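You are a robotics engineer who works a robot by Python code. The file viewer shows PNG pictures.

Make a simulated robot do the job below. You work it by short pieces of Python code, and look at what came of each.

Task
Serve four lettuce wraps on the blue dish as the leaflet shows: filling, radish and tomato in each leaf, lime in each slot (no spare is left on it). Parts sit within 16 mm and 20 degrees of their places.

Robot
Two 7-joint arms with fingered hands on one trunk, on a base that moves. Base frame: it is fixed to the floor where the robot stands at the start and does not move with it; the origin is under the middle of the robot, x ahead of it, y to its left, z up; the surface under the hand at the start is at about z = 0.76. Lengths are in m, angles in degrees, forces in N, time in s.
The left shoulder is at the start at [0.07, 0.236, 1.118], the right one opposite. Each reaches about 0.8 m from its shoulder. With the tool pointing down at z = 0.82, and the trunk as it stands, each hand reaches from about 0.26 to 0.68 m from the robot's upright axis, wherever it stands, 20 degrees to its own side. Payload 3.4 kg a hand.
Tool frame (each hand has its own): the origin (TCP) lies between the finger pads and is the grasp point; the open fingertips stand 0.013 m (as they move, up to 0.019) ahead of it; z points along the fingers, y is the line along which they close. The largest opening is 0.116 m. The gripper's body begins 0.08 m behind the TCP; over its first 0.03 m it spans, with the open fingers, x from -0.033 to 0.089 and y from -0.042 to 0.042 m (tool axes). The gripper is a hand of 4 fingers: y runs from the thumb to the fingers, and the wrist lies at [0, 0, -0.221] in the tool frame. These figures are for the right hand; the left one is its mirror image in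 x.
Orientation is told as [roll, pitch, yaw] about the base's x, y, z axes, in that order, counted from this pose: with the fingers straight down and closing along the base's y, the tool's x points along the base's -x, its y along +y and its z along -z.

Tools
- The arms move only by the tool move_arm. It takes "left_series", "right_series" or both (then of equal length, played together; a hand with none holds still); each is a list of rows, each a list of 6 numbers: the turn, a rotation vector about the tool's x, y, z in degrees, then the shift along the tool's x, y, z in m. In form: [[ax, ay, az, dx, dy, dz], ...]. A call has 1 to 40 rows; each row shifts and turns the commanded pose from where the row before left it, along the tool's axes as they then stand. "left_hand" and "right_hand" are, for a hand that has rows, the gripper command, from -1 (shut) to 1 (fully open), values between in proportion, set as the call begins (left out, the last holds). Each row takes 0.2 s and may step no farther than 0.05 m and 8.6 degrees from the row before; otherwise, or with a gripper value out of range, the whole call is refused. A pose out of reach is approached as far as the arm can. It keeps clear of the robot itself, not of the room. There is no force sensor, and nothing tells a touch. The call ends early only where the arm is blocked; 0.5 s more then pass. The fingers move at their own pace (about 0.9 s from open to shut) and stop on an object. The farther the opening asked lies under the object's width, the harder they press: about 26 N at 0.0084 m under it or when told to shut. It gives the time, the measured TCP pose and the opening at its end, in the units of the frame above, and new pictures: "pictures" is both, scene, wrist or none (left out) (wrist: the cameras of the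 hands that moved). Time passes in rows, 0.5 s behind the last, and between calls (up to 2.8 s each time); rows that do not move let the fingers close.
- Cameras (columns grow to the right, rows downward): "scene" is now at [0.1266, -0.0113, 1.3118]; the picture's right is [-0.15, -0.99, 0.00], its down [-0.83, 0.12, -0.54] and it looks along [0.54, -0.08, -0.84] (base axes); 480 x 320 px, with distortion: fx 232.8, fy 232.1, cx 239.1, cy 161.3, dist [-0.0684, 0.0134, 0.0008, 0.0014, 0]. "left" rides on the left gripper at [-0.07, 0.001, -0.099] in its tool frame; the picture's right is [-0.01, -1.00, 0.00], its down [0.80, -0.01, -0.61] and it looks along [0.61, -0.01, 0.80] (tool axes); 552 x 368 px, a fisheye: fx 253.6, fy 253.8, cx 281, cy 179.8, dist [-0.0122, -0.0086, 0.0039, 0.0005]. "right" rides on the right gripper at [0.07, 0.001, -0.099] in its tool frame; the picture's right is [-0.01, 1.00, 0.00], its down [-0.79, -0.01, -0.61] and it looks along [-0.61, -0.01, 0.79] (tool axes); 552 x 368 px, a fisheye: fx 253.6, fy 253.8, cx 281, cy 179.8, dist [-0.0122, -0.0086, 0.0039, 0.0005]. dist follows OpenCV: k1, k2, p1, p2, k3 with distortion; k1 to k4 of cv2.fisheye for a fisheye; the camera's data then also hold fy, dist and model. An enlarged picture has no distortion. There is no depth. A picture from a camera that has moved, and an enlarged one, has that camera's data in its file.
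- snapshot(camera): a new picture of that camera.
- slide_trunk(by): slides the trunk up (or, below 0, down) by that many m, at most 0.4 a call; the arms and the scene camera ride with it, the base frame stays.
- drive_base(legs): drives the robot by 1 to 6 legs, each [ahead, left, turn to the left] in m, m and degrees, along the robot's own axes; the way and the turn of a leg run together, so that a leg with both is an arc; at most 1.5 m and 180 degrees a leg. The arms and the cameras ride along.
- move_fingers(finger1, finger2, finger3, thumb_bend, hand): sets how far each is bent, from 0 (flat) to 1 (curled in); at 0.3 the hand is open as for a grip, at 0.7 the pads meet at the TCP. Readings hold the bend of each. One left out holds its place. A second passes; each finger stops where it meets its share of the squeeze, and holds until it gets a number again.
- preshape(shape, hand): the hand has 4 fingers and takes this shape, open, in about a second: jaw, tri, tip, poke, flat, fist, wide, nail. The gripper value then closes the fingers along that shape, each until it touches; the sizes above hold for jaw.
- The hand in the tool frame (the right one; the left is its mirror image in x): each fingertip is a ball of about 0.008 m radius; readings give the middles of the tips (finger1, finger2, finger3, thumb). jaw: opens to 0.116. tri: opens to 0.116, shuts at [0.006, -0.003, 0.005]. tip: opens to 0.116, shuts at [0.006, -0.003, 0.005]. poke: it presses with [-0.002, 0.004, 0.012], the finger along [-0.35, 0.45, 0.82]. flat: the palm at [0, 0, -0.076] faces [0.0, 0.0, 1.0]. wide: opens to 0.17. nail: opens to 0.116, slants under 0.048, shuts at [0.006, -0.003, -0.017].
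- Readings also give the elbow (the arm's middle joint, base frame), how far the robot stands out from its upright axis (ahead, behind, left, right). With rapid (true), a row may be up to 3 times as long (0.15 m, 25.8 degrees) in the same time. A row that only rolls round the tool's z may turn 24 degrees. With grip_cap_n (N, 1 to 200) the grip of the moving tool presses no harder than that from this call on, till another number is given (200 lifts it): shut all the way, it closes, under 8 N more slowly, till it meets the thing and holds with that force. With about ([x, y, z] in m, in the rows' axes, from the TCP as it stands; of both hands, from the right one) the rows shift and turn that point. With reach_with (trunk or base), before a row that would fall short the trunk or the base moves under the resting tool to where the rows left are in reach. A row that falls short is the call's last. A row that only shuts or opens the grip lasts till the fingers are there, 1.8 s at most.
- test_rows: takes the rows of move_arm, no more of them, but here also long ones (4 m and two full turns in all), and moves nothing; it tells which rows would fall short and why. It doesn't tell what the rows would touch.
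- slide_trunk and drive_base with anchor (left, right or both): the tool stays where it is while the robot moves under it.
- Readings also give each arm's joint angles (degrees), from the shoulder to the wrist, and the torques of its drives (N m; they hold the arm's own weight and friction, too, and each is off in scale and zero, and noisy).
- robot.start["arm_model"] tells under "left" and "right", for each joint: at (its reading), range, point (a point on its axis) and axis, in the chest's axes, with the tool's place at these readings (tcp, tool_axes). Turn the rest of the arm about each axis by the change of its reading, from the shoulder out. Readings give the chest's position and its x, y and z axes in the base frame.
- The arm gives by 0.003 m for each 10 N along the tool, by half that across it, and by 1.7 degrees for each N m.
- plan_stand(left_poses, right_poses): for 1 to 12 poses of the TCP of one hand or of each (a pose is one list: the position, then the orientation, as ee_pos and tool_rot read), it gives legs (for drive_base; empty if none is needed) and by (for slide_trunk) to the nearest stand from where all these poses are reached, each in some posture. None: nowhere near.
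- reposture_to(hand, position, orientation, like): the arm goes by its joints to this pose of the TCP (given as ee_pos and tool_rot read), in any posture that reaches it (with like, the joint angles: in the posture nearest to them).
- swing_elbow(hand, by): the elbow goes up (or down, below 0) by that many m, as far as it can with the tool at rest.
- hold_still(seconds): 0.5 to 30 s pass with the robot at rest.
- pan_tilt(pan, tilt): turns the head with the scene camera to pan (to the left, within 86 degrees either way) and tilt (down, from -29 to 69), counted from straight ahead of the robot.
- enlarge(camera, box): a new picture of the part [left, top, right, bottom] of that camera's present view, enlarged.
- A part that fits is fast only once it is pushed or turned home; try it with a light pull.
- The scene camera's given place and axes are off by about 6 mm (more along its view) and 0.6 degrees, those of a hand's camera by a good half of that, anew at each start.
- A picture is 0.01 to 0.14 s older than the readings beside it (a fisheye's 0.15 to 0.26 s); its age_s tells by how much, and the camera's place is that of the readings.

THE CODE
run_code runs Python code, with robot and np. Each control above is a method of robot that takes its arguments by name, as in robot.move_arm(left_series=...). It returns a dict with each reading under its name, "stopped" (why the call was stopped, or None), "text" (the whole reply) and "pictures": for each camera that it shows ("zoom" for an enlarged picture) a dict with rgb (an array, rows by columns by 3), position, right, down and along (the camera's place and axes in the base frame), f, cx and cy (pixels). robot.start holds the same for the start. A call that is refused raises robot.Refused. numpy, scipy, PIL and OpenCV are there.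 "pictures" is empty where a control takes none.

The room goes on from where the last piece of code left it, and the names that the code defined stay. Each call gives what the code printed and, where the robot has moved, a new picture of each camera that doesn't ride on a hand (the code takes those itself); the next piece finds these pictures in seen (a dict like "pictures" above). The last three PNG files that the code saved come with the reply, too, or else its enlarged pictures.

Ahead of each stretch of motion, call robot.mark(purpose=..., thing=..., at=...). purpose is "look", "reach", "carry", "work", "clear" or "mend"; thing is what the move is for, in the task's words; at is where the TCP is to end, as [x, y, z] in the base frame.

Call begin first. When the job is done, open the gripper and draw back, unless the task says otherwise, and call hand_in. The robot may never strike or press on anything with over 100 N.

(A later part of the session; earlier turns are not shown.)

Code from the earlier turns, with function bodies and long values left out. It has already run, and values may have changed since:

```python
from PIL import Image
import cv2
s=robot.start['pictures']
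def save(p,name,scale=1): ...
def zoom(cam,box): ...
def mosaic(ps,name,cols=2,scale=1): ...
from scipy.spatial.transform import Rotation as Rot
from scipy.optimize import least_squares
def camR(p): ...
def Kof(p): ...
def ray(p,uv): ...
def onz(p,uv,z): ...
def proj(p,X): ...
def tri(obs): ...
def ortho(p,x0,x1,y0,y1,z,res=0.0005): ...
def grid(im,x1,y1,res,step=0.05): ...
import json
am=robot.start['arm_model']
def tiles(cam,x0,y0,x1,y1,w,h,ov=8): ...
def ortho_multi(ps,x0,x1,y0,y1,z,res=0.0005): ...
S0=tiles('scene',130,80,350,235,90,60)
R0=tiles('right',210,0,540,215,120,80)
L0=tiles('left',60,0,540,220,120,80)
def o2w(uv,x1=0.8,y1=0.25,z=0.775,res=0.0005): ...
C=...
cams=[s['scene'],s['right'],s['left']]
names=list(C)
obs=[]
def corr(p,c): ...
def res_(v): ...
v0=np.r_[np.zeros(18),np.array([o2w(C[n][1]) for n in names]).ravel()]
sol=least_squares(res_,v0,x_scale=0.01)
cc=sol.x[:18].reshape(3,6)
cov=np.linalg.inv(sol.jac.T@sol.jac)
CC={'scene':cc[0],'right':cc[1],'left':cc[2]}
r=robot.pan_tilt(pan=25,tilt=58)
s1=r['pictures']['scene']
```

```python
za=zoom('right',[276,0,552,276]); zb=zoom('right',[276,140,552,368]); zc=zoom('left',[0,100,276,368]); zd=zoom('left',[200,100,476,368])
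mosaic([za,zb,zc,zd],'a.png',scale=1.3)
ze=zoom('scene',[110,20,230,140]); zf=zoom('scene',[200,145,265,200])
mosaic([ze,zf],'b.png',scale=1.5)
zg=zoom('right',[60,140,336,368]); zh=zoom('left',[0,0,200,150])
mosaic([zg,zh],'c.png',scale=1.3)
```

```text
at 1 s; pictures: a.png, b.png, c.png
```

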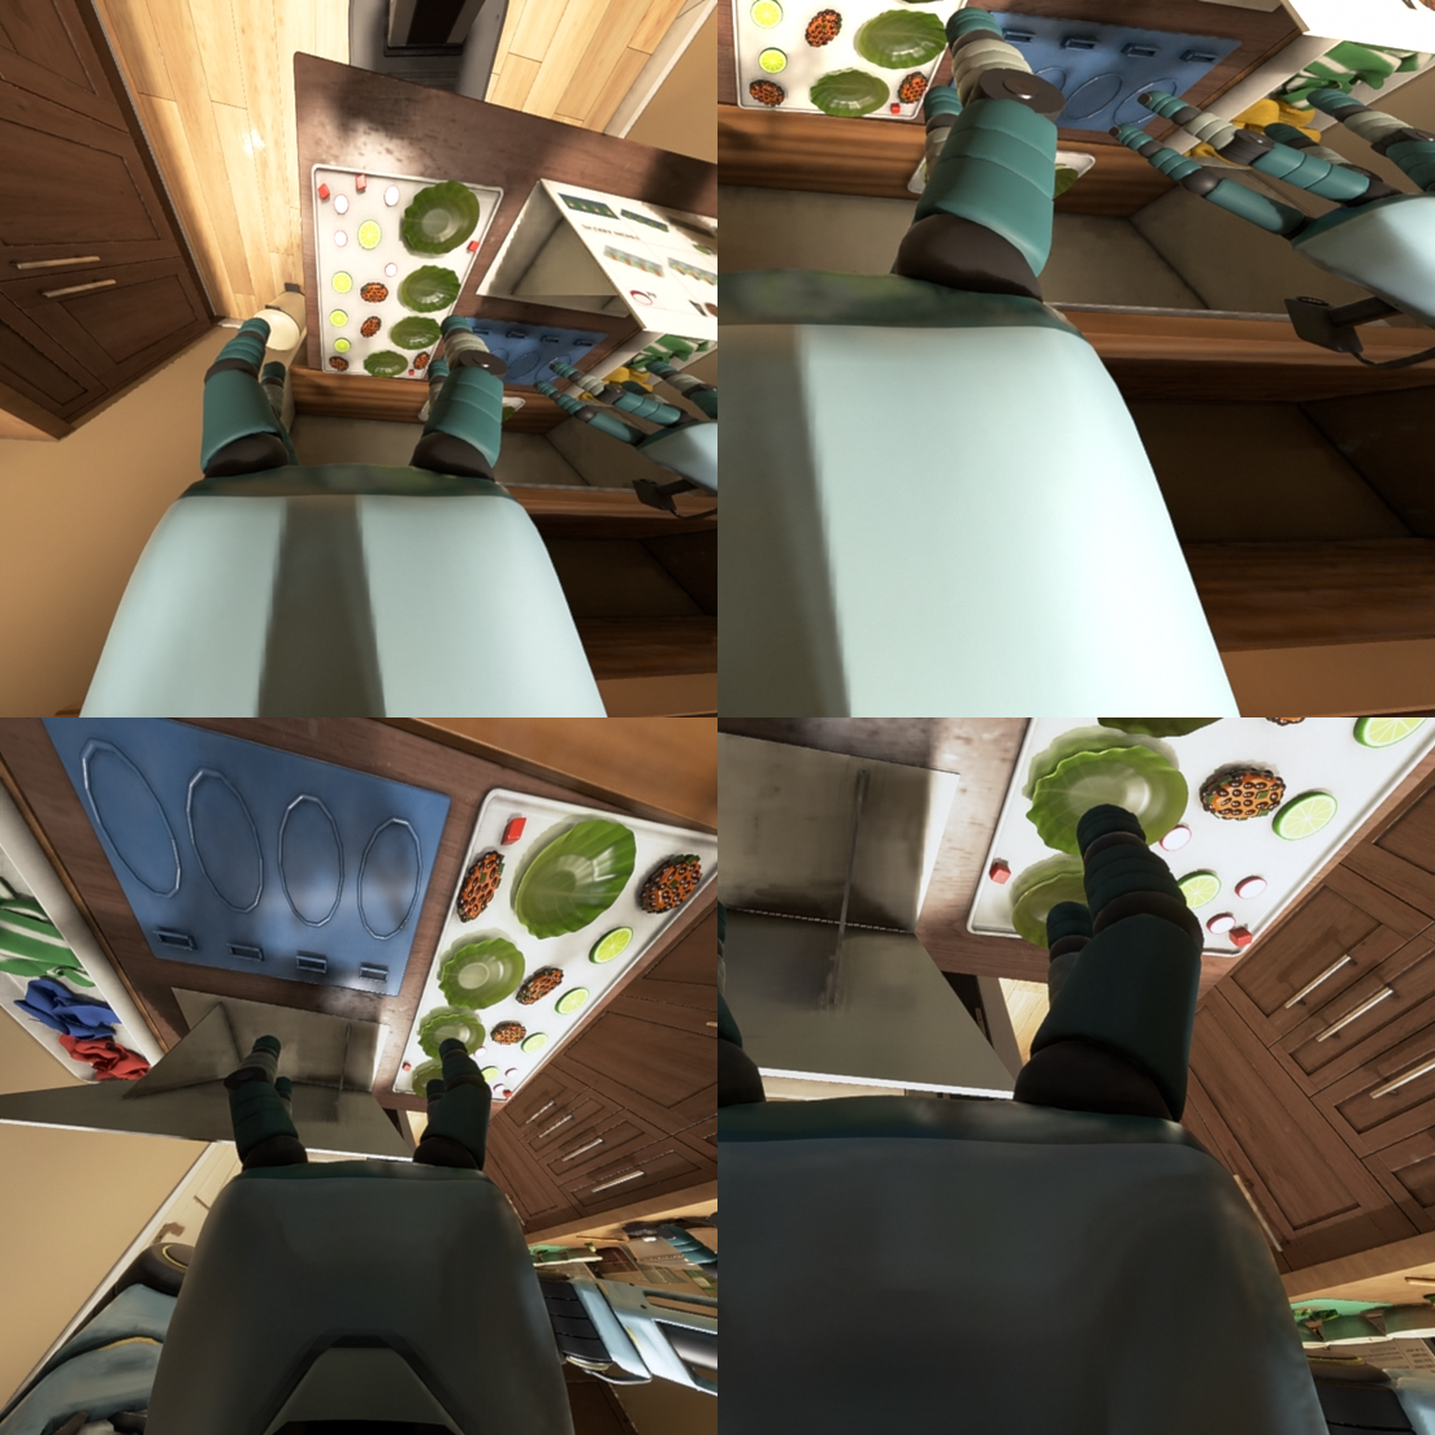

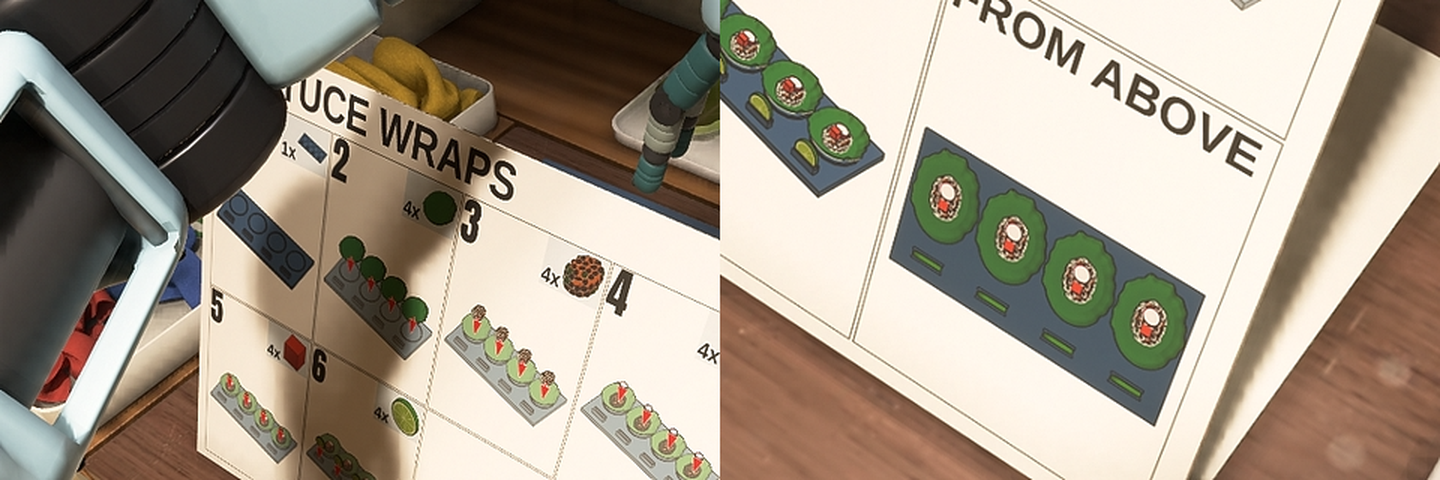

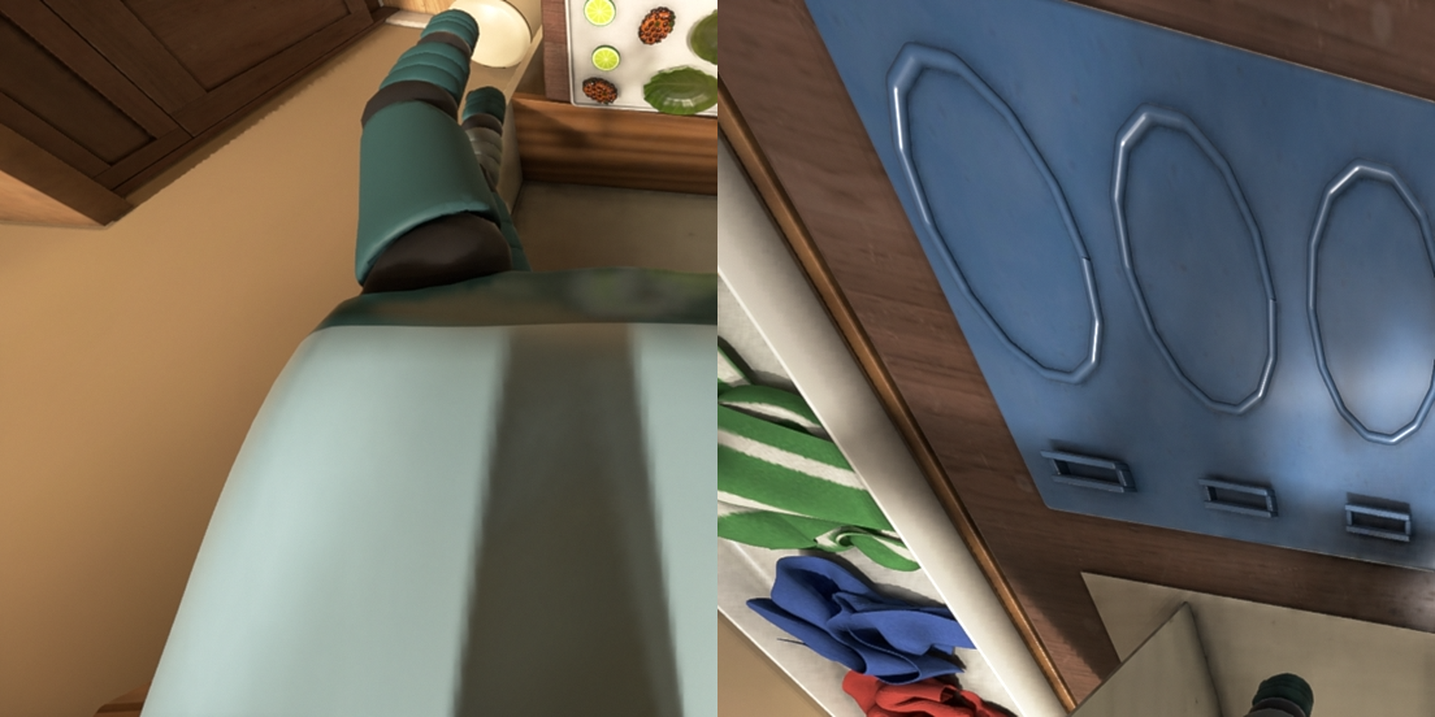

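```python
L1=[zoom('left',b) for b in ([0,0,200,150],[60,0,180,60],[150,0,330,60],[250,0,380,50],[100,0,330,100],[0,100,276,368])]
for p in L1: print(p['f'],p['cx'],p['cy'],p['rgb'].shape,p['along'])
def cz(p,cam): return corr(p,CC[cam])
Image.fromarray(grid(ortho_multi([cz(p,'left') for p in L1[:5]],0.45,0.85,-0.05,0.58,0.768,0.0005),0.85,0.58,0.0005,0.05)).save('a.png')
# leaflet top right corner
X,e=tri([(cz(s['scene'],'scene'),(158.0,101.7)),(cz(s1,'scene'),(867/3-.33,268/3-.33)),(cz(za,'right'),(644/1.3,330/1.3))]);print('leaflet top right',X,e)
LT=X
print('leaflet bottom left',onz(cz(s1,'scene'),(378/3,400/3),0.761),'bottom right',onz(cz(s1,'scene'),(723/3,626/3),0.761))
print('table front right',onz(cz(za,'right'),(296/1.3,52/1.3),0.76),'front', onz(cz(za,'right'),(716/1.3,163/1.3),0.76),'front left',onz(cz(s1,'scene'),(290/3,410/3),0.76))
print('table back',onz(cz(s1,'scene'),(630/3,143/3),0.76),onz(cz(s1,'scene'),(1343/3,455/3),0.76))
```

```text
273.0 585.2 585.2 (552, 552, 3) [-0.6083 -0.0057 -0.7937]
328.1 703.3 703.3 (552, 552, 3) [-0.6083 -0.0057 -0.7937]
572.0 414.3 708.1 (552, 552, 3) [-0.6083 -0.0057 -0.7937]
829.8 124.6 898.9 (552, 552, 3) [-0.6083 -0.0057 -0.7937]
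393.2 457.2 567.8 (552, 552, 3) [-0.6083 -0.0057 -0.7937]
128.7 275.8 275.8 (552, 552, 3) [-0.6083 -0.0057 -0.7937]
leaflet top right [0.4437 0.089  1.0235] [array([-0.6, -0.4]), array([0.3, 0.9]), array([0.1, 0.3])]
leaflet bottom left [0.3573 0.5241 0.761 ] bottom right [0.2963 0.11   0.761 ]
table front right [ 0.1726 -0.2776  0.76  ] front [0.2773 0.3925 0.76  ] front left [0.3083 0.5999 0.76  ]
table back [0.8526 0.5154 0.76  ] [ 0.7185 -0.3677  0.76  ]
at 1 s; pictures: a.png
```

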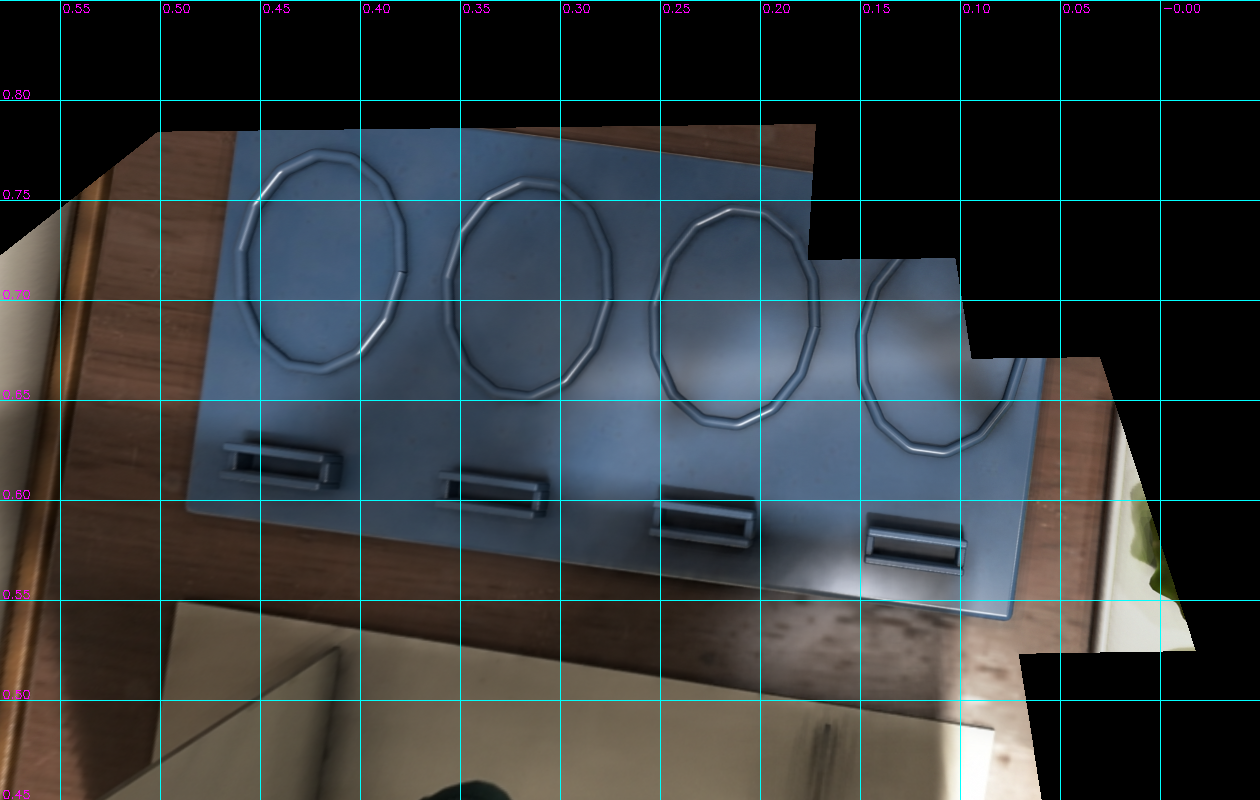

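```python
zi=zoom('right',[100,0,460,20]); zj=zoom('right',[0,0,552,368])
zk=zoom('left',[0,0,552,368]); zl=zoom('left',[60,0,500,20])
for p in (zi,zj,zk,zl): print(p['f'],p['cx'],p['cy'])
mosaic([zi,zj,zk,zl],'a.png',scale=1.5)
mosaic([zoom('scene',[280,0,480,130]),zoom('scene',[80,130,380,320])],'b.png',scale=1.6)
def P(x,y,z,r=0,p=0,yw=0): return [x,y,z,r,p,yw]
for nm,kw in dict(a=dict(left_poses=[P(.72,.42,.79),P(.617,.437,.79),P(.68,.11,.79)]),b=dict(right_poses=[P(.72,.42,.79),P(.68,-.25,.77),P(.31,-.25,.77)]),c=dict(left_poses=[P(.72,.42,.79),P(.68,-.25,.77),P(.31,-.25,.77)])).items():
    print(nm,robot.plan_stand(**kw)['text'])
```

```text
239.4 278.4 502.1
128.7 275.8 275.8
128.7 275.8 275.8
128.7 275.8 275.8
a legs: [[0.15, 0.075, 0.0], [0.0, 0.0, -15.0]]
by: -0.1
b legs: [[0.15, 0.225, 0.0], [0.0, 0.0, 60.0]]
by: -0.1
c legs: [[0.15, 0.075, 0.0], [0.0, 0.0, -60.0]]
by: -0.1
at 1 s; pictures: scene, a.png, b.png
```

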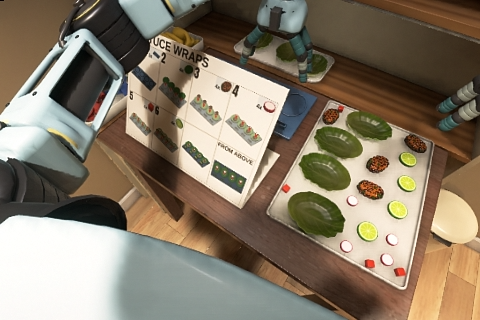

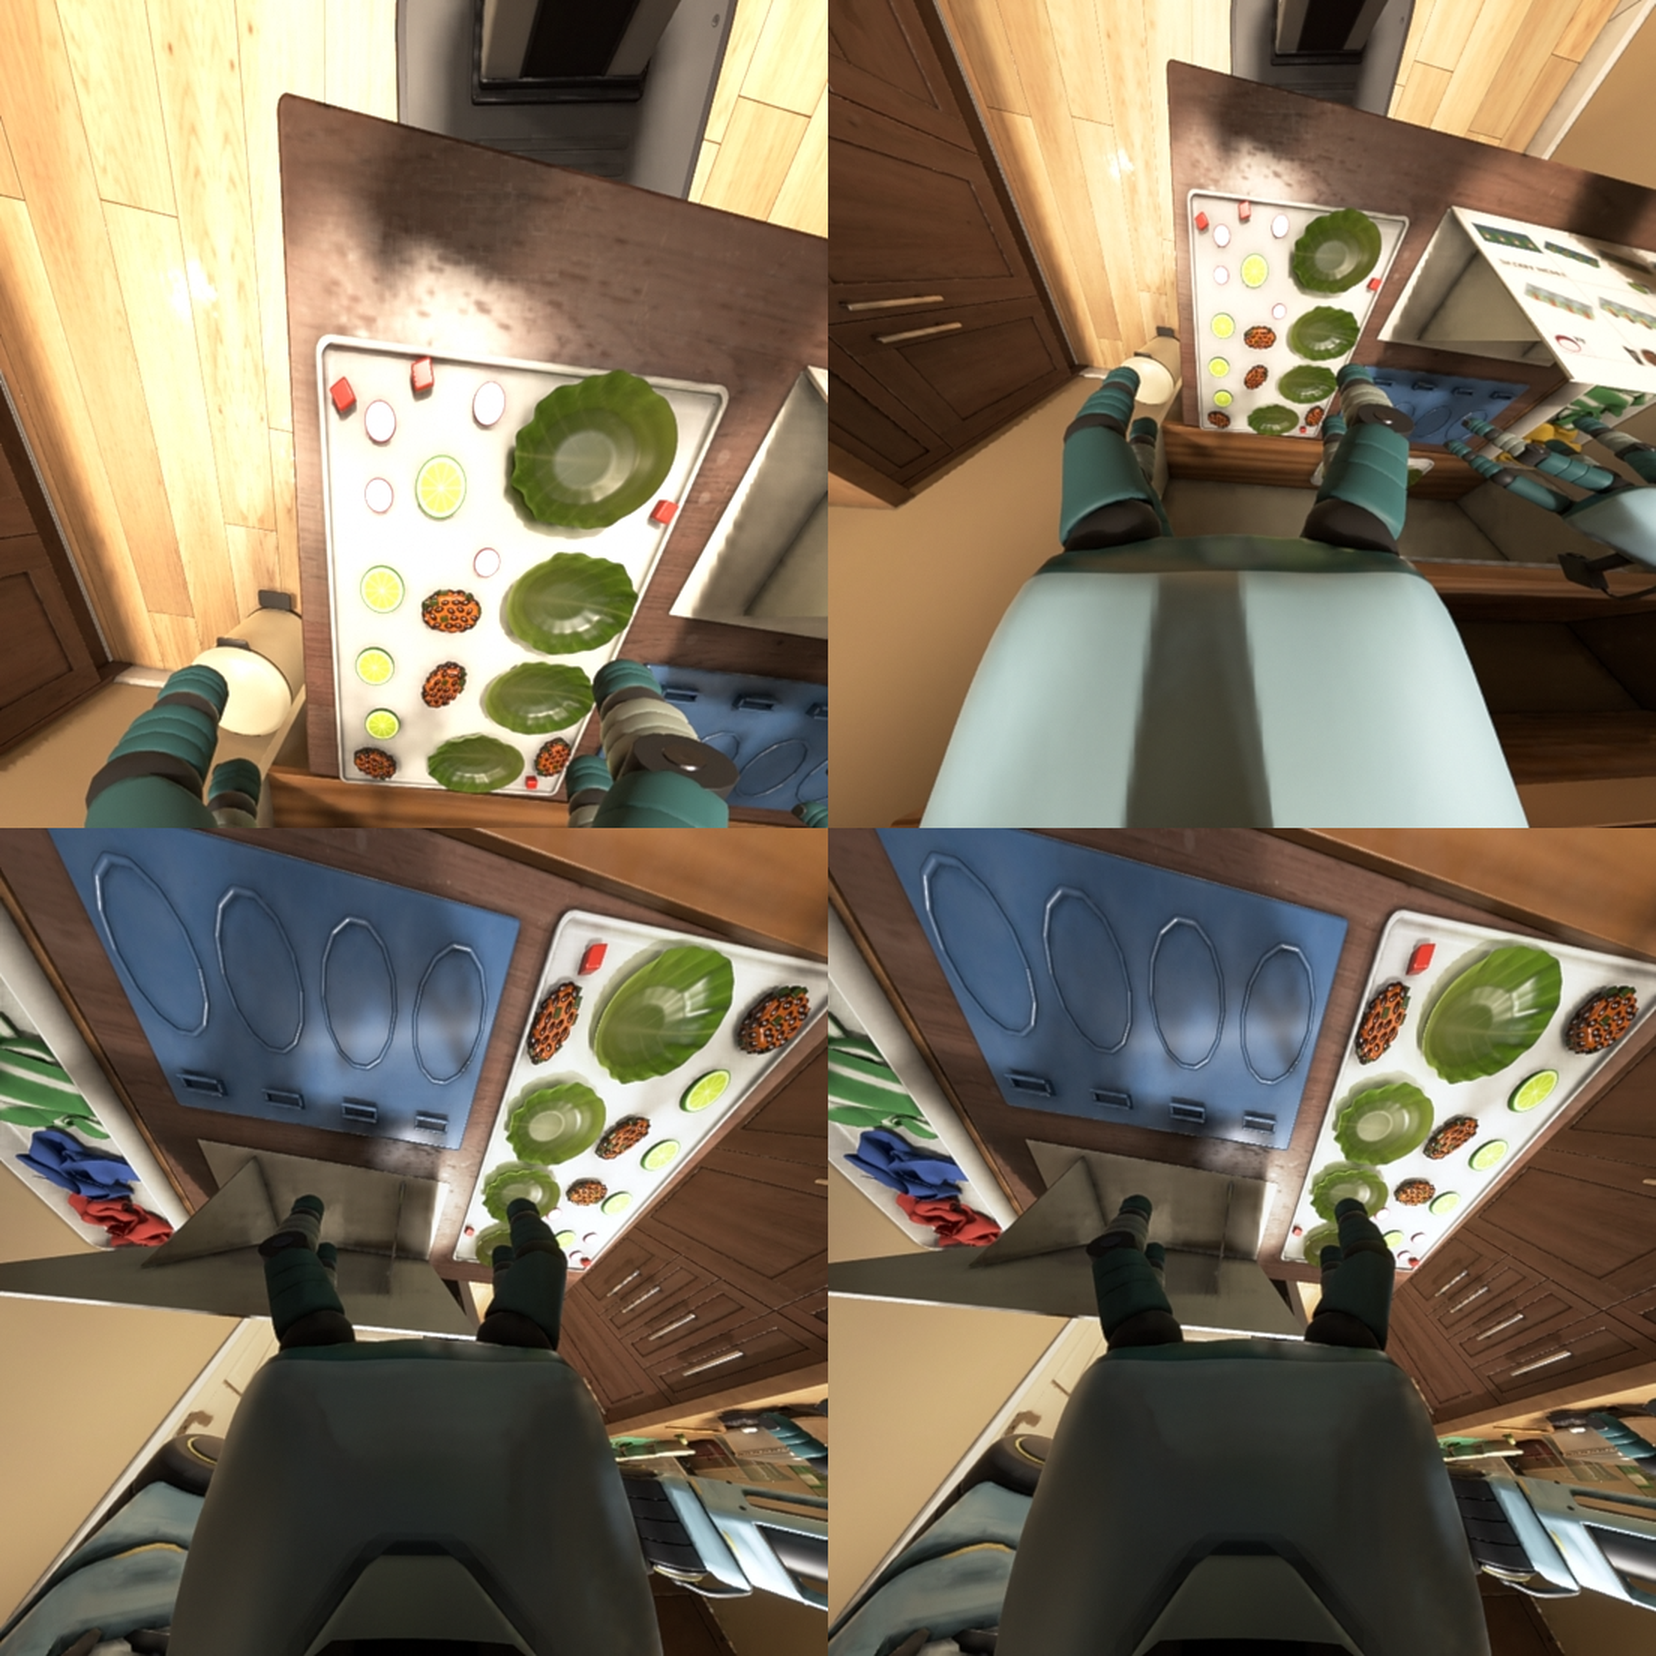

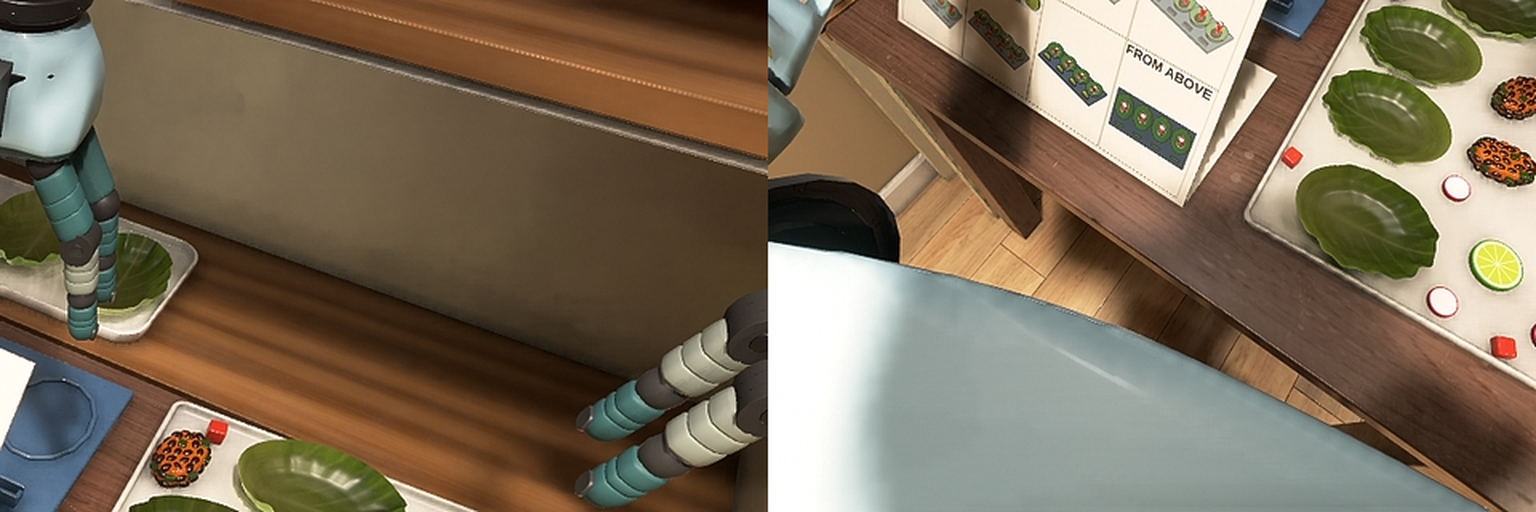

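```python
zs=zoom('scene',[280,0,480,130]); zs2=zoom('scene',[80,130,380,320])
th=np.radians(-8.5); ea=np.array([np.cos(th),np.sin(th),0]); eb=np.array([-np.sin(th),np.cos(th),0])
def tab(X): X=np.array(X); return np.array([X@ea,X@eb,X[...,2]]).T
def line2d(obs):
    A=[];b=[]
    for p,uv in obs:
        d=ray(p,uv)[0];o=np.array(p['position']); d2=np.array([d@ea,d[2]]);o2=np.array([o@ea,o[2]]);n=np.array([-d2[1],d2[0]])/np.linalg.norm(d2)
        A.append(n);b.append(n@o2)
    x=np.linalg.lstsq(np.array(A),np.array(b),rcond=None)[0]; return x,np.array(A)@x-b
a=cz(zs,'scene');b=cz(zb,'right')
print('shelf strip low edge',line2d([(a,(300/1.6,55/1.6)),(a,(760/1.6,172/1.6)),(b,((1060-718)/1.3,311/1.3)),(b,((1280-718)/1.3,322/1.3))]))
print('shelf top edge',line2d([(a,(380/1.6,14/1.6)),(a,(760/1.6,113/1.6)),(b,((1090-718)/1.3,335/1.3)),(b,((1280-718)/1.3,348/1.3))]))
q=cz(zi,'right')
for z in (0.2,0.25,0.3,0.35):
    print(z,onz(q,[(398/1.5,60/1.5),(722/1.5,60/1.5),(475/1.5,103/1.5),(640/1.5,99/1.5),(525/1.5,76/1.5),(605/1.5,76/1.5)],z)[:,:2].round(3).tolist())
print('leaflet top',tab(LT),'table fr',tab([0.1726,-0.2776,.76]),tab([0.3083,0.5999,0.76]),tab([0.8526,0.5154,0.76]),tab([0.7185,-0.3677,0.76]))
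q=cz(zs2,'scene')
print('left leg foot',tab(onz(q,((1025-768)/1.6,238/1.6),0.0)), onz(q,((1025-768)/1.6,238/1.6),0.0))
print('right leg s0', onz(cz(s['scene'],'scene'),(283,283),0.0))
print('base front s0',[onz(cz(s['scene'],'scene'),(240,281),z) for z in (0.2,0.3)])
for x in (0.8,0.9,1.0):
    print(x,robot.plan_stand(left_poses=[P(x,.42,.79)])['text'].replace('\n',' '))
```

```text
shelf strip low edge (array([0.6271, 1.101 ]), array([ 0.0019, -0.0021, -0.    ,  0.0002]))
shelf top edge (array([0.6977, 1.0986]), array([-0.0002,  0.0001,  0.0018, -0.0016]))
0.2 [[-0.105, -0.221], [-0.1, 0.228], [-0.073, -0.111], [-0.073, 0.125], [-0.092, -0.043], [-0.09, 0.069]]
0.25 [[-0.082, -0.22], [-0.076, 0.206], [-0.05, -0.116], [-0.05, 0.108], [-0.069, -0.051], [-0.067, 0.056]]
0.3 [[-0.058, -0.218], [-0.053, 0.184], [-0.028, -0.12], [-0.028, 0.092], [-0.045, -0.059], [-0.044, 0.042]]
0.35 [[-0.034, -0.217], [-0.029, 0.162], [-0.006, -0.125], [-0.006, 0.075], [-0.022, -0.067], [-0.021, 0.028]]
leaflet top [0.4257 0.1536 1.0235] table fr [ 0.2117 -0.249   0.76  ] [0.2162 0.6389 0.76  ] [0.7671 0.6358 0.76  ] [ 0.765  -0.2575  0.76  ]
left leg foot [0.2389 0.5633 0.    ] [0.3195 0.5219 0.    ]
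right leg s0 [ 0.1933 -0.2489  0.    ]
base front s0 [array([ 0.2159, -0.031 ,  0.2   ]), array([ 0.2074, -0.0291,  0.3   ])]
0.8 legs: [[0.15, 0.225, 0.0], [0.0, 0.0, -30.0]] by: -0.1
0.9 legs: [[0.15, 0.3, 0.0], [0.0, 0.0, -60.0]] by: -0.1
1.0 legs: None by: None
at 1 s; pictures: scene, 073_zoom.png, 074_zoom.png
```

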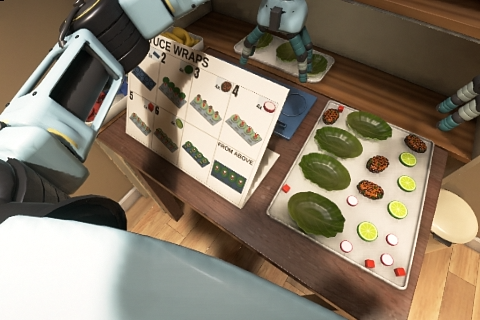

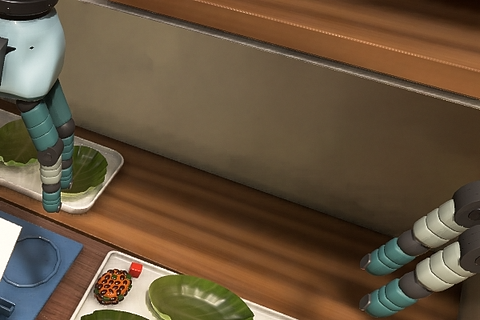

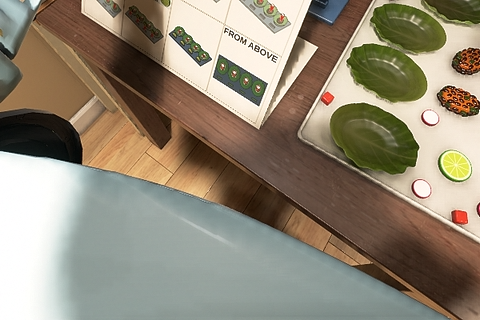

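```python
q=cz(s1,'scene')
print('skirting',tab(onz(q,[(362/3,620/3),(412/3,580/3)],0.0)))
q=cz(zj,'right')
print('skirting',tab(onz(q,[((1545-828)/1.5,155/1.5),((1640-828)/1.5,15/1.5)],0.0)))
print('right cabinets',tab(onz(q,[((1075-828)/1.5,365/1.5),((920-828)/1.5,10/1.5)],0.0)))
def fk(side,qd):
    m=am[side]; R=np.eye(3);t=np.zeros(3);pts=[];axs=[]
    for i in range(7):
        p=np.array(m['point'][i]);a=np.array(m['axis'][i]);a=a/np.linalg.norm(a)
        pts.append(R@p+t);axs.append(R@a)
        Ri=Rot.from_rotvec(a*np.radians(qd[i]-m['at'][i])).as_matrix()
        t=t+R@(p-Ri@p);R=R@Ri
    return R@np.array(m['tcp'])+t,R@np.array(m['tool_axes']).T,np.array(pts),np.array(axs)
R0m=np.diag([-1.,1,-1])
def rpy2R(r): return Rot.from_euler('xyz',r,degrees=True).as_matrix()@R0m
def R2rpy(R): return Rot.from_matrix(R@R0m.T).as_euler('xyz',degrees=True)
for side in ('left','right'):
    p,R,pts,axs=fk(side,r[side+'_joint angles']); print(p+r['chest position'],R2rpy(R),pts[3]+r['chest position'],np.linalg.norm(pts[3]-pts[1]),np.linalg.norm(pts[5]-pts[3]))
for j4 in (2,10,20,30,40):
    qq=list(am['right']['at']);qq[3]=j4;pts=fk('right',qq)[2];print(j4,np.linalg.norm(pts[5]-pts[1]))
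print(fk('right',[0]*7))
# leaf close-ups
lv=[zoom('scene',[285,105,400,240]),zoom('right',[310,20,430,100]),zoom('left',[365,15,470,105])]
mosaic(lv,'a.png',cols=3)
```

```text
skirting [[0.1104 0.9013 0.    ]
 [0.2297 0.8823 0.    ]]
skirting [[-0.1075  0.9476  0.    ]
 [-0.3697  0.9489  0.    ]]
right cabinets [[ 1.0252 -1.1362  0.    ]
 [-0.0875 -1.171   0.    ]]
[0.5311 0.1489 1.005 ] [ 0.0408 -0.1431 -0.0045] [0.3221 0.3462 1.1241] 0.2750272651790449 0.30481976513434694
[ 0.428  -0.1973  1.0809] [-0.0139 -0.3071  0.0052] [ 0.2688 -0.4193  1.1658] 0.27495879726725586 0.3048354638161381
2 0.5778606382815146
10 0.5797527008142694
20 0.5781566212572871
30 0.5721722603920787
40 0.5618455401810586
(array([ 0.0687, -0.2361, -0.7979]), array([[ 0.0001,  1.    ,  0.0031],
       [ 1.    , -0.0001, -0.0002],
       [-0.0002,  0.0031, -1.    ]]), array([[ 0.0665, -0.1688,  0.0004],
       [ 0.0665, -0.2357,  0.0004],
       [ 0.0667, -0.2358, -0.0816],
       [ 0.0959, -0.2358, -0.273 ],
       [ 0.0675, -0.2359, -0.3702],
       [ 0.0681, -0.236 , -0.5765],
       [ 0.0682, -0.236 , -0.6315]]), array([[ 0.    , -1.    ,  0.0003],
       [-1.    , -0.    , -0.0031],
       [ 0.0031, -0.0003, -1.    ],
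       [-0.    , -1.    ,  0.0003],
       [ 0.0031, -0.0003, -1.    ],
       [-0.0001, -1.    ,  0.0002],
       [ 0.0031, -0.0002, -1.    ]]))
at 1 s; pictures: a.png
```

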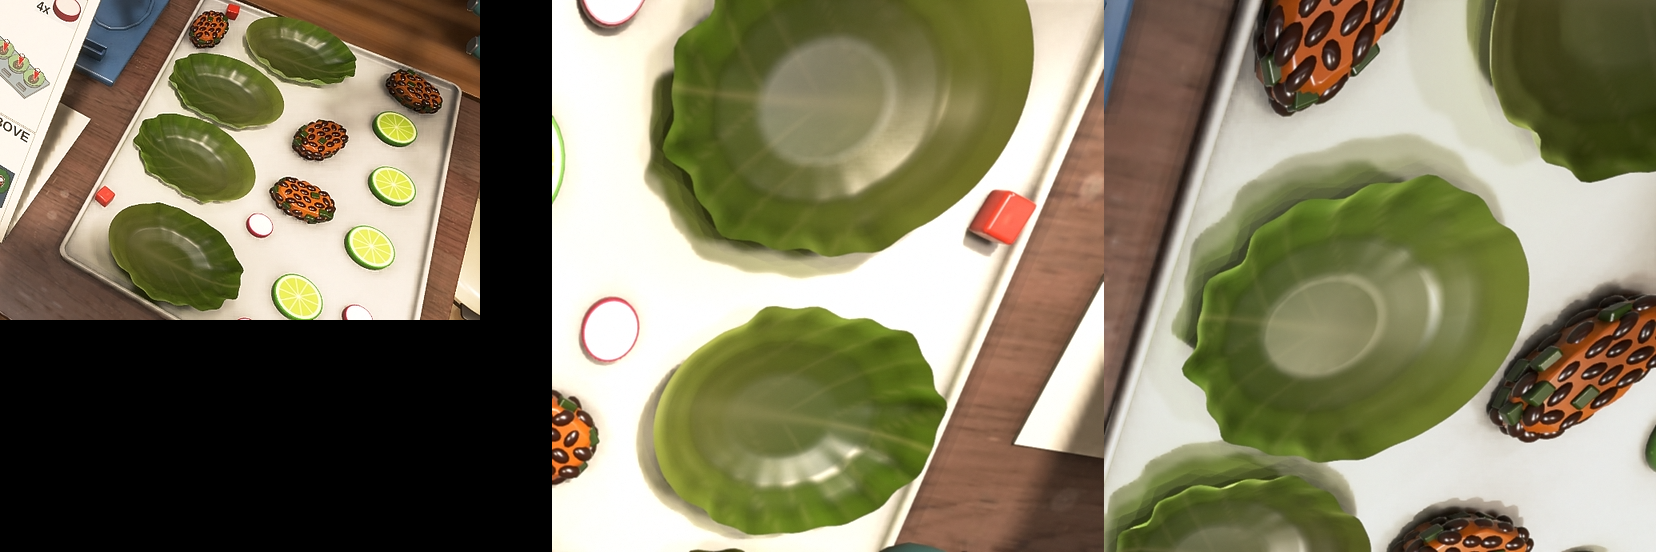

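```python
S0c=[cz(p,'scene') for p in S0];R0c=[cz(p,'right') for p in R0]+[cz(zi,'right')];L0c=[cz(p,'left') for p in L0]
def leafmask(im):
    h=cv2.cvtColor(im,cv2.COLOR_RGB2HSV); m=((h[...,0]>22)&(h[...,0]<55)&(h[...,1]>105)&(h[...,2]>25)).astype(np.uint8)
    return m
outs=[]
for z in (0.785,0.792,0.799):
    ims=[ortho_multi(T,0.28,0.77,-0.21,0.04,z,0.0005) for T in (S0c,R0c[:-1],L0c)]
    base=ims[1].copy()
    for im,c in zip(ims,((255,0,0),(0,0,255),(255,0,255))):
        cs,_=cv2.findContours(leafmask(im),cv2.RETR_EXTERNAL,cv2.CHAIN_APPROX_NONE)
        cv2.drawContours(base,[k for k in cs if len(k)>300],-1,c,1)
    outs.append(base)
Image.fromarray(np.hstack(outs)).save('a.png')
```

```text
at 1 s; pictures: a.png
```

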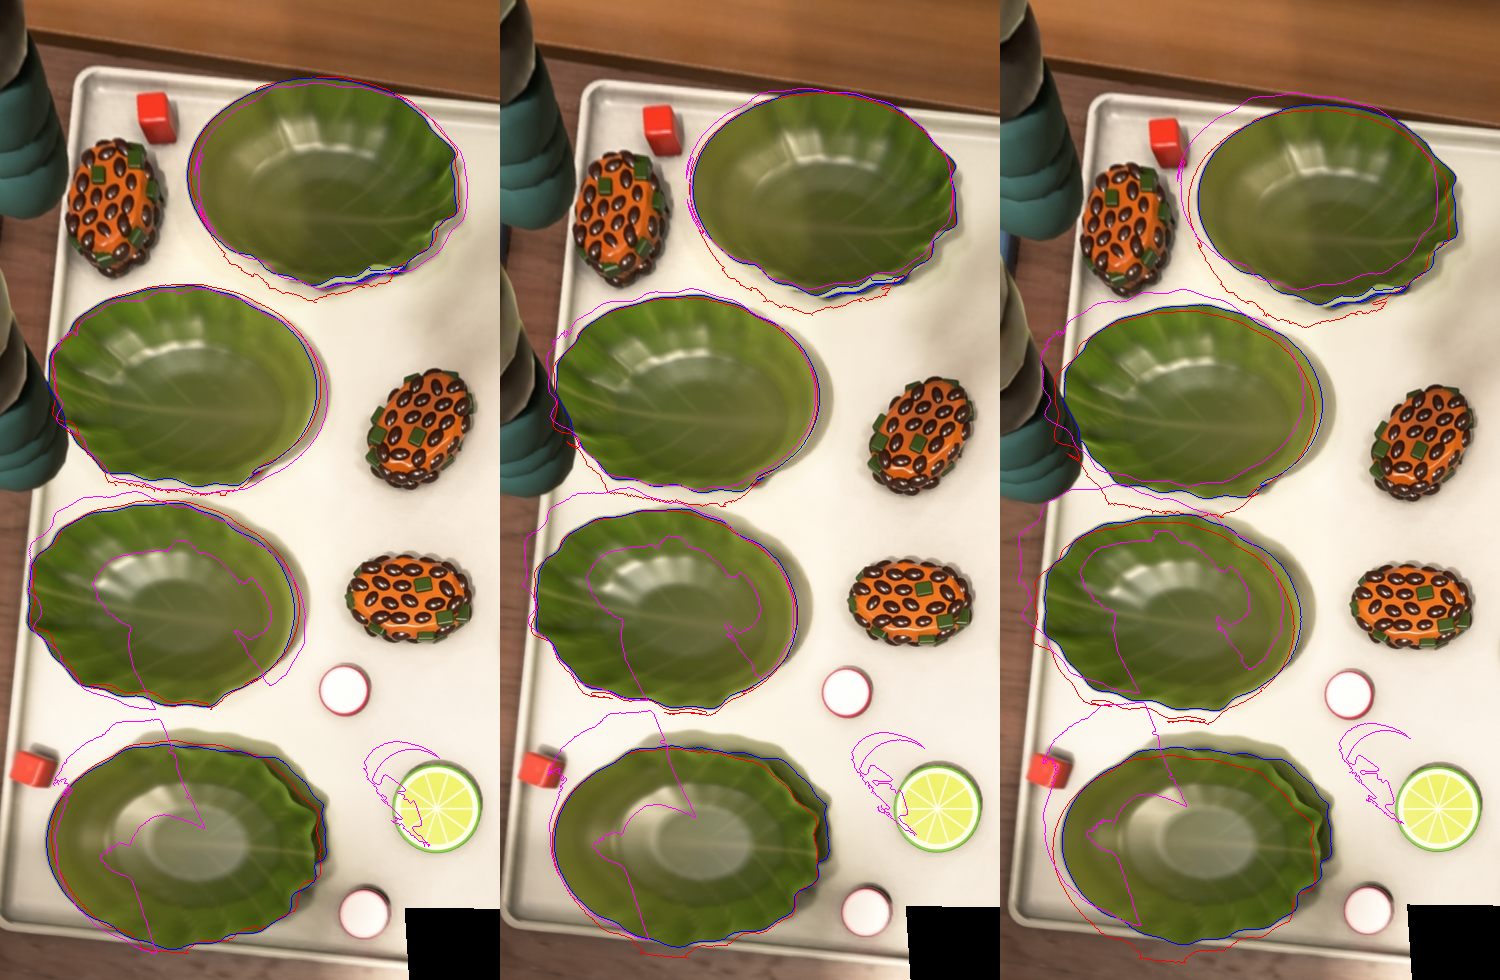

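```python
Rt=np.array([ea,eb,[0,0,1.]]).T
def W(a,b,z): return Rt@np.array([a,b,z])
def Rtool(yaw,pitch=0.,roll=0.):
    # yaw in base frame of the tool's -x (yaw 0: right camera toward the robot); pitch>0: tool points toward -x_tool side... 
    return Rot.from_euler('z',yaw,degrees=True).as_matrix()@Rot.from_euler('y',pitch,degrees=True).as_matrix()@Rot.from_euler('x',roll,degrees=True).as_matrix()@R0m
def d_leaflet(X):
    T=tab(np.atleast_2d(X)); p0=np.array([0.275,0.76]);p1=np.array([0.426,1.0235]);v=p1-p0
    az=T[:,[0,2]];t=np.clip((az-p0)@v/(v@v),0,1);d=np.linalg.norm(az-p0-t[:,None]*v,axis=1)
    db=np.maximum(0,np.maximum(0.152-T[:,1],T[:,1]-0.575))
    d1=np.hypot(d,db)
    # struts behind
    p0=np.array([0.46,0.76]);p1=np.array([0.39,0.96]);v=p1-p0
    t=np.clip((az-p0)@v/(v@v),0,1);d=np.linalg.norm(az-p0-t[:,None]*v,axis=1)
    db=np.maximum(0,np.maximum(0.23-T[:,1],T[:,1]-0.50))
    return np.minimum(d1,np.hypot(d,db))
def seg(a,b,n=10): return a+np.linspace(0,1,n)[:,None]*(b-a)
def Rz(d): return Rot.from_euler('z',d,degrees=True).as_matrix()
TG={}
for n,(x,y) in dict(A=(.347,-.053),B=(.466,-.043),C=(.5735,-.0535),D=(.674,-.122),F1=(.675,-.008),F2=(.677,-.256),T1=(.724,-.033),T2=(.385,.031),T3=(.302,-.25)).items(): TG[n]=(np.array([x,y,.778]),np.array([0,0,-1.]))
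for i,b in enumerate((0.521,0.417,0.312,0.209)):
    TG['ring%d'%i]=(W(.655,b,.79),np.array([0,0,-1.]))
    zt=Rt@np.array([-np.sin(np.radians(18)),0,-np.cos(np.radians(18))])
    TG['slot%d'%i]=(W(.549+.018,b,.785),zt)
def eval_stand(a,b,psi,dz,side='right',verbose=False):
    c=W(a,b,1.118+dz);Rb=Rz(psi-8.5);sg=-1 if side=='right' else 1
    S=c+Rb@np.array([.07,sg*.236,0]);out={}
    for n,(p,zt) in TG.items():
        Wr=p-0.2215*zt;d=Wr-S;L=np.linalg.norm(d)
        if L>0.572: out[n]=(L,None);continue
        u=d/L;x=(0.275**2-0.305**2+L*L)/(2*L);rr=np.sqrt(0.275**2-x*x)
        e1=np.array([0,0,-1.]);e1=e1-u*(u@e1);e1/=np.linalg.norm(e1);e2=np.cross(u,e1)*sg
        cl=[]
        for sw in (0,30,60,90,120):
            E=S+u*x+rr*(e1*np.cos(np.radians(sw))+e2*np.sin(np.radians(sw)))
            cl.append(min(d_leaflet(seg(S,E)).min()-.06,d_leaflet(E)[0]-.072,d_leaflet(seg(E,Wr)).min()-.055))
        out[n]=(L,np.round(cl,3))
    return S,out
for st in ((.13,.24,50,.12),(.13,.24,50,.18),(.13,.26,35,.14),(.12,.22,65,.16)):
    S,o=eval_stand(*st);print(st,tab(S))
    for n,v in o.items(): print('  ',n,round(v[0],3),v[1])
```

```text
(0.13, 0.24, 50, 0.12) [0.3558 0.1419 1.238 ]
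   A 0.278 [-0.02   0.055  0.094  0.107  0.107]
   B 0.288 [-0.01   0.041  0.072  0.079  0.079]
   C 0.342 [-0.025  0.053  0.101  0.126  0.136]
   D 0.438 [-0.031  0.055  0.112  0.146  0.162]
   F1 0.397 [-0.049  0.051  0.106  0.142  0.16 ]
   F2 0.517 [0.037 0.075 0.116 0.143 0.157]
   T1 0.441 [-0.04   0.039  0.098  0.137  0.157]
   T2 0.245 [0.002 0.017 0.017 0.017 0.017]
   T3 0.42 [-0.01   0.074  0.143  0.165  0.166]
   ring0 0.533 [-0.031  0.019  0.067  0.106  0.133]
   slot0 0.53 [-0.043  0.009  0.059  0.1    0.129]
   ring1 0.465 [-0.056 -0.008  0.058  0.112  0.146]
   slot1 0.461 [-0.056 -0.017  0.053  0.108  0.143]
   ring2 0.412 [-0.072  0.001  0.068  0.121  0.152]
   slot2 0.407 [-0.058  0.005  0.066  0.118  0.148]
   ring3 0.381 [-0.053  0.031  0.089  0.133  0.157]
   slot3 0.376 [-0.046  0.024  0.078  0.12   0.146]
(0.13, 0.24, 50, 0.18) [0.3558 0.1419 1.298 ]
   A 0.331 [0.008 0.062 0.097 0.107 0.107]
   B 0.339 [-0.     0.043  0.071  0.079  0.079]
   C 0.386 [-0.016  0.05   0.099  0.125  0.136]
   D 0.473 [-0.031  0.056  0.135  0.181  0.206]
   F1 0.435 [-0.03   0.044  0.109  0.153  0.178]
   F2 0.548 [0.067 0.1   0.144 0.175 0.194]
   T1 0.476 [-0.048  0.037  0.116  0.17   0.199]
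   T2 0.304 [0.005 0.017 0.017 0.017 0.017]
   T3 0.456 [0.01  0.092 0.174 0.211 0.223]
   ring0 0.562 [0.019 0.045 0.081 0.117 0.142]
   slot0 0.56 [0.006 0.033 0.071 0.108 0.126]
   ring1 0.497 [-0.052  0.002  0.076  0.146  0.168]
   slot1 0.495 [-0.056 -0.008  0.068  0.14   0.15 ]
   ring2 0.448 [-0.049 -0.002  0.083  0.148  0.17 ]
   slot2 0.446 [-0.045 -0.     0.076  0.134  0.152]
   ring3 0.42 [-0.055  0.019  0.087  0.135  0.164]
   slot3 0.417 [-0.04   0.011  0.074  0.12   0.147]
(0.13, 0.26, 35, 0.14) [0.3227 0.1068 1.258 ]
   A 0.282 [0.043 0.087 0.107 0.107 0.107]
   B 0.307 [0.028 0.065 0.079 0.079 0.079]
   C 0.369 [0.011 0.079 0.116 0.133 0.138]
   D 0.463 [0.    0.09  0.146 0.178 0.192]
   F1 0.432 [-0.013  0.072  0.124  0.159  0.177]
   F2 0.531 [0.067 0.112 0.15  0.176 0.188]
   T1 0.476 [-0.019  0.064  0.124  0.162  0.181]
   T2 0.265 [0.017 0.017 0.017 0.017 0.017]
   T3 0.403 [0.014 0.112 0.185 0.2   0.2  ]
   ring0 0.585 None
   slot0 0.582 None
   ring1 0.517 [-0.065 -0.012  0.051  0.109  0.146]
   slot1 0.513 [-0.069 -0.023  0.042  0.103  0.138]
   ring2 0.462 [-0.059  0.001  0.073  0.129  0.162]
   slot2 0.457 [-0.054  0.005  0.068  0.121  0.145]
   ring3 0.426 [-0.033  0.035  0.092  0.132  0.157]
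   slot3 0.421 [-0.038  0.029  0.08   0.118  0.14 ]
(0.12, 0.22, 65, 0.16) [0.3635 0.1837 1.278 ]
   A 0.334 [-0.022  0.05   0.09   0.107  0.107]
   B 0.336 [-0.028  0.022  0.059  0.076  0.079]
   C 0.381 [-0.05   0.023  0.077  0.112  0.131]
   D 0.472 [-0.061  0.021  0.1    0.151  0.181]
   F1 0.423 [-0.051  0.015  0.084  0.136  0.169]
   F2 0.556 [0.06  0.08  0.114 0.142 0.162]
   T1 0.466 [-0.063  0.004  0.085  0.143  0.177]
   T2 0.295 [-0.007  0.009  0.017  0.017  0.017]
   T3 0.477 [0.003 0.076 0.15  0.185 0.2  ]
   ring0 0.519 [-0.036  0.02   0.084  0.135  0.164]
   slot0 0.517 [-0.049  0.009  0.075  0.129  0.147]
   ring1 0.459 [-0.07  -0.015  0.069  0.14   0.172]
   slot1 0.456 [-0.061 -0.024  0.062  0.135  0.154]
   ring2 0.415 [-0.048 -0.023  0.066  0.139  0.17 ]
   slot2 0.412 [-0.048 -0.02   0.061  0.129  0.153]
   ring3 0.396 [-0.052 -0.008  0.065  0.123  0.159]
   slot3 0.393 [-0.042 -0.013  0.054  0.108  0.141]
at 1 s; pictures: none, as the robot has not moved
```

```python
zp=zoom('scene',[206,156,256,196]); save(zp,'a.png',3)
def ortho_t(ps,a0,a1,b0,b1,z,res=0.0005):
    As=np.arange(a1,a0,-res); Bs=np.arange(b1,b0,-res)
    Ag,Bg=np.meshgrid(As,Bs,indexing='ij')
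    P=np.c_[Ag.ravel(),Bg.ravel(),np.full(Ag.size,z)]@Rt.T
    acc=np.zeros(Ag.shape+(3,));ws=np.zeros(Ag.shape)
    for p in ps:
        uv=proj(p,P).astype(np.float32)
        uv[((P-np.array(p['position']))@camR(p))[:,2]<0.01]=-10
        u=uv[:,0].reshape(Ag.shape);v=uv[:,1].reshape(Ag.shape)
        H,Wd=p['rgb'].shape[:2]
        w=np.clip(np.minimum(np.minimum(u,Wd-1-u),np.minimum(v,H-1-v)),0,60)**2*(p['f']/300)**4
        acc+=cv2.remap(np.asarray(p['rgb']).astype(np.uint8),u,v,cv2.INTER_CUBIC)*w[...,None];ws+=w
    return (acc/np.maximum(ws,1e-6)[...,None]).astype(np.uint8)
Lall=[cz(p,'left') for p in L1]+L0c
Image.fromarray(grid(ortho_t(Lall,0.5,0.76,0.12,0.6,0.770,0.0004),0.76,0.6,0.0004,0.05)).save('b.png')
zq=zoom('left',[275,25,325,55]); zr=zoom('left',[195,18,255,48]); zt_=zoom('scene',[272,116,296,134]);zu=zoom('right',[478,130,512,160])
mosaic([zq,zr,zt_,zu],'c.png')
```

```text
at 1 s; pictures: a.png, b.png, c.png
```

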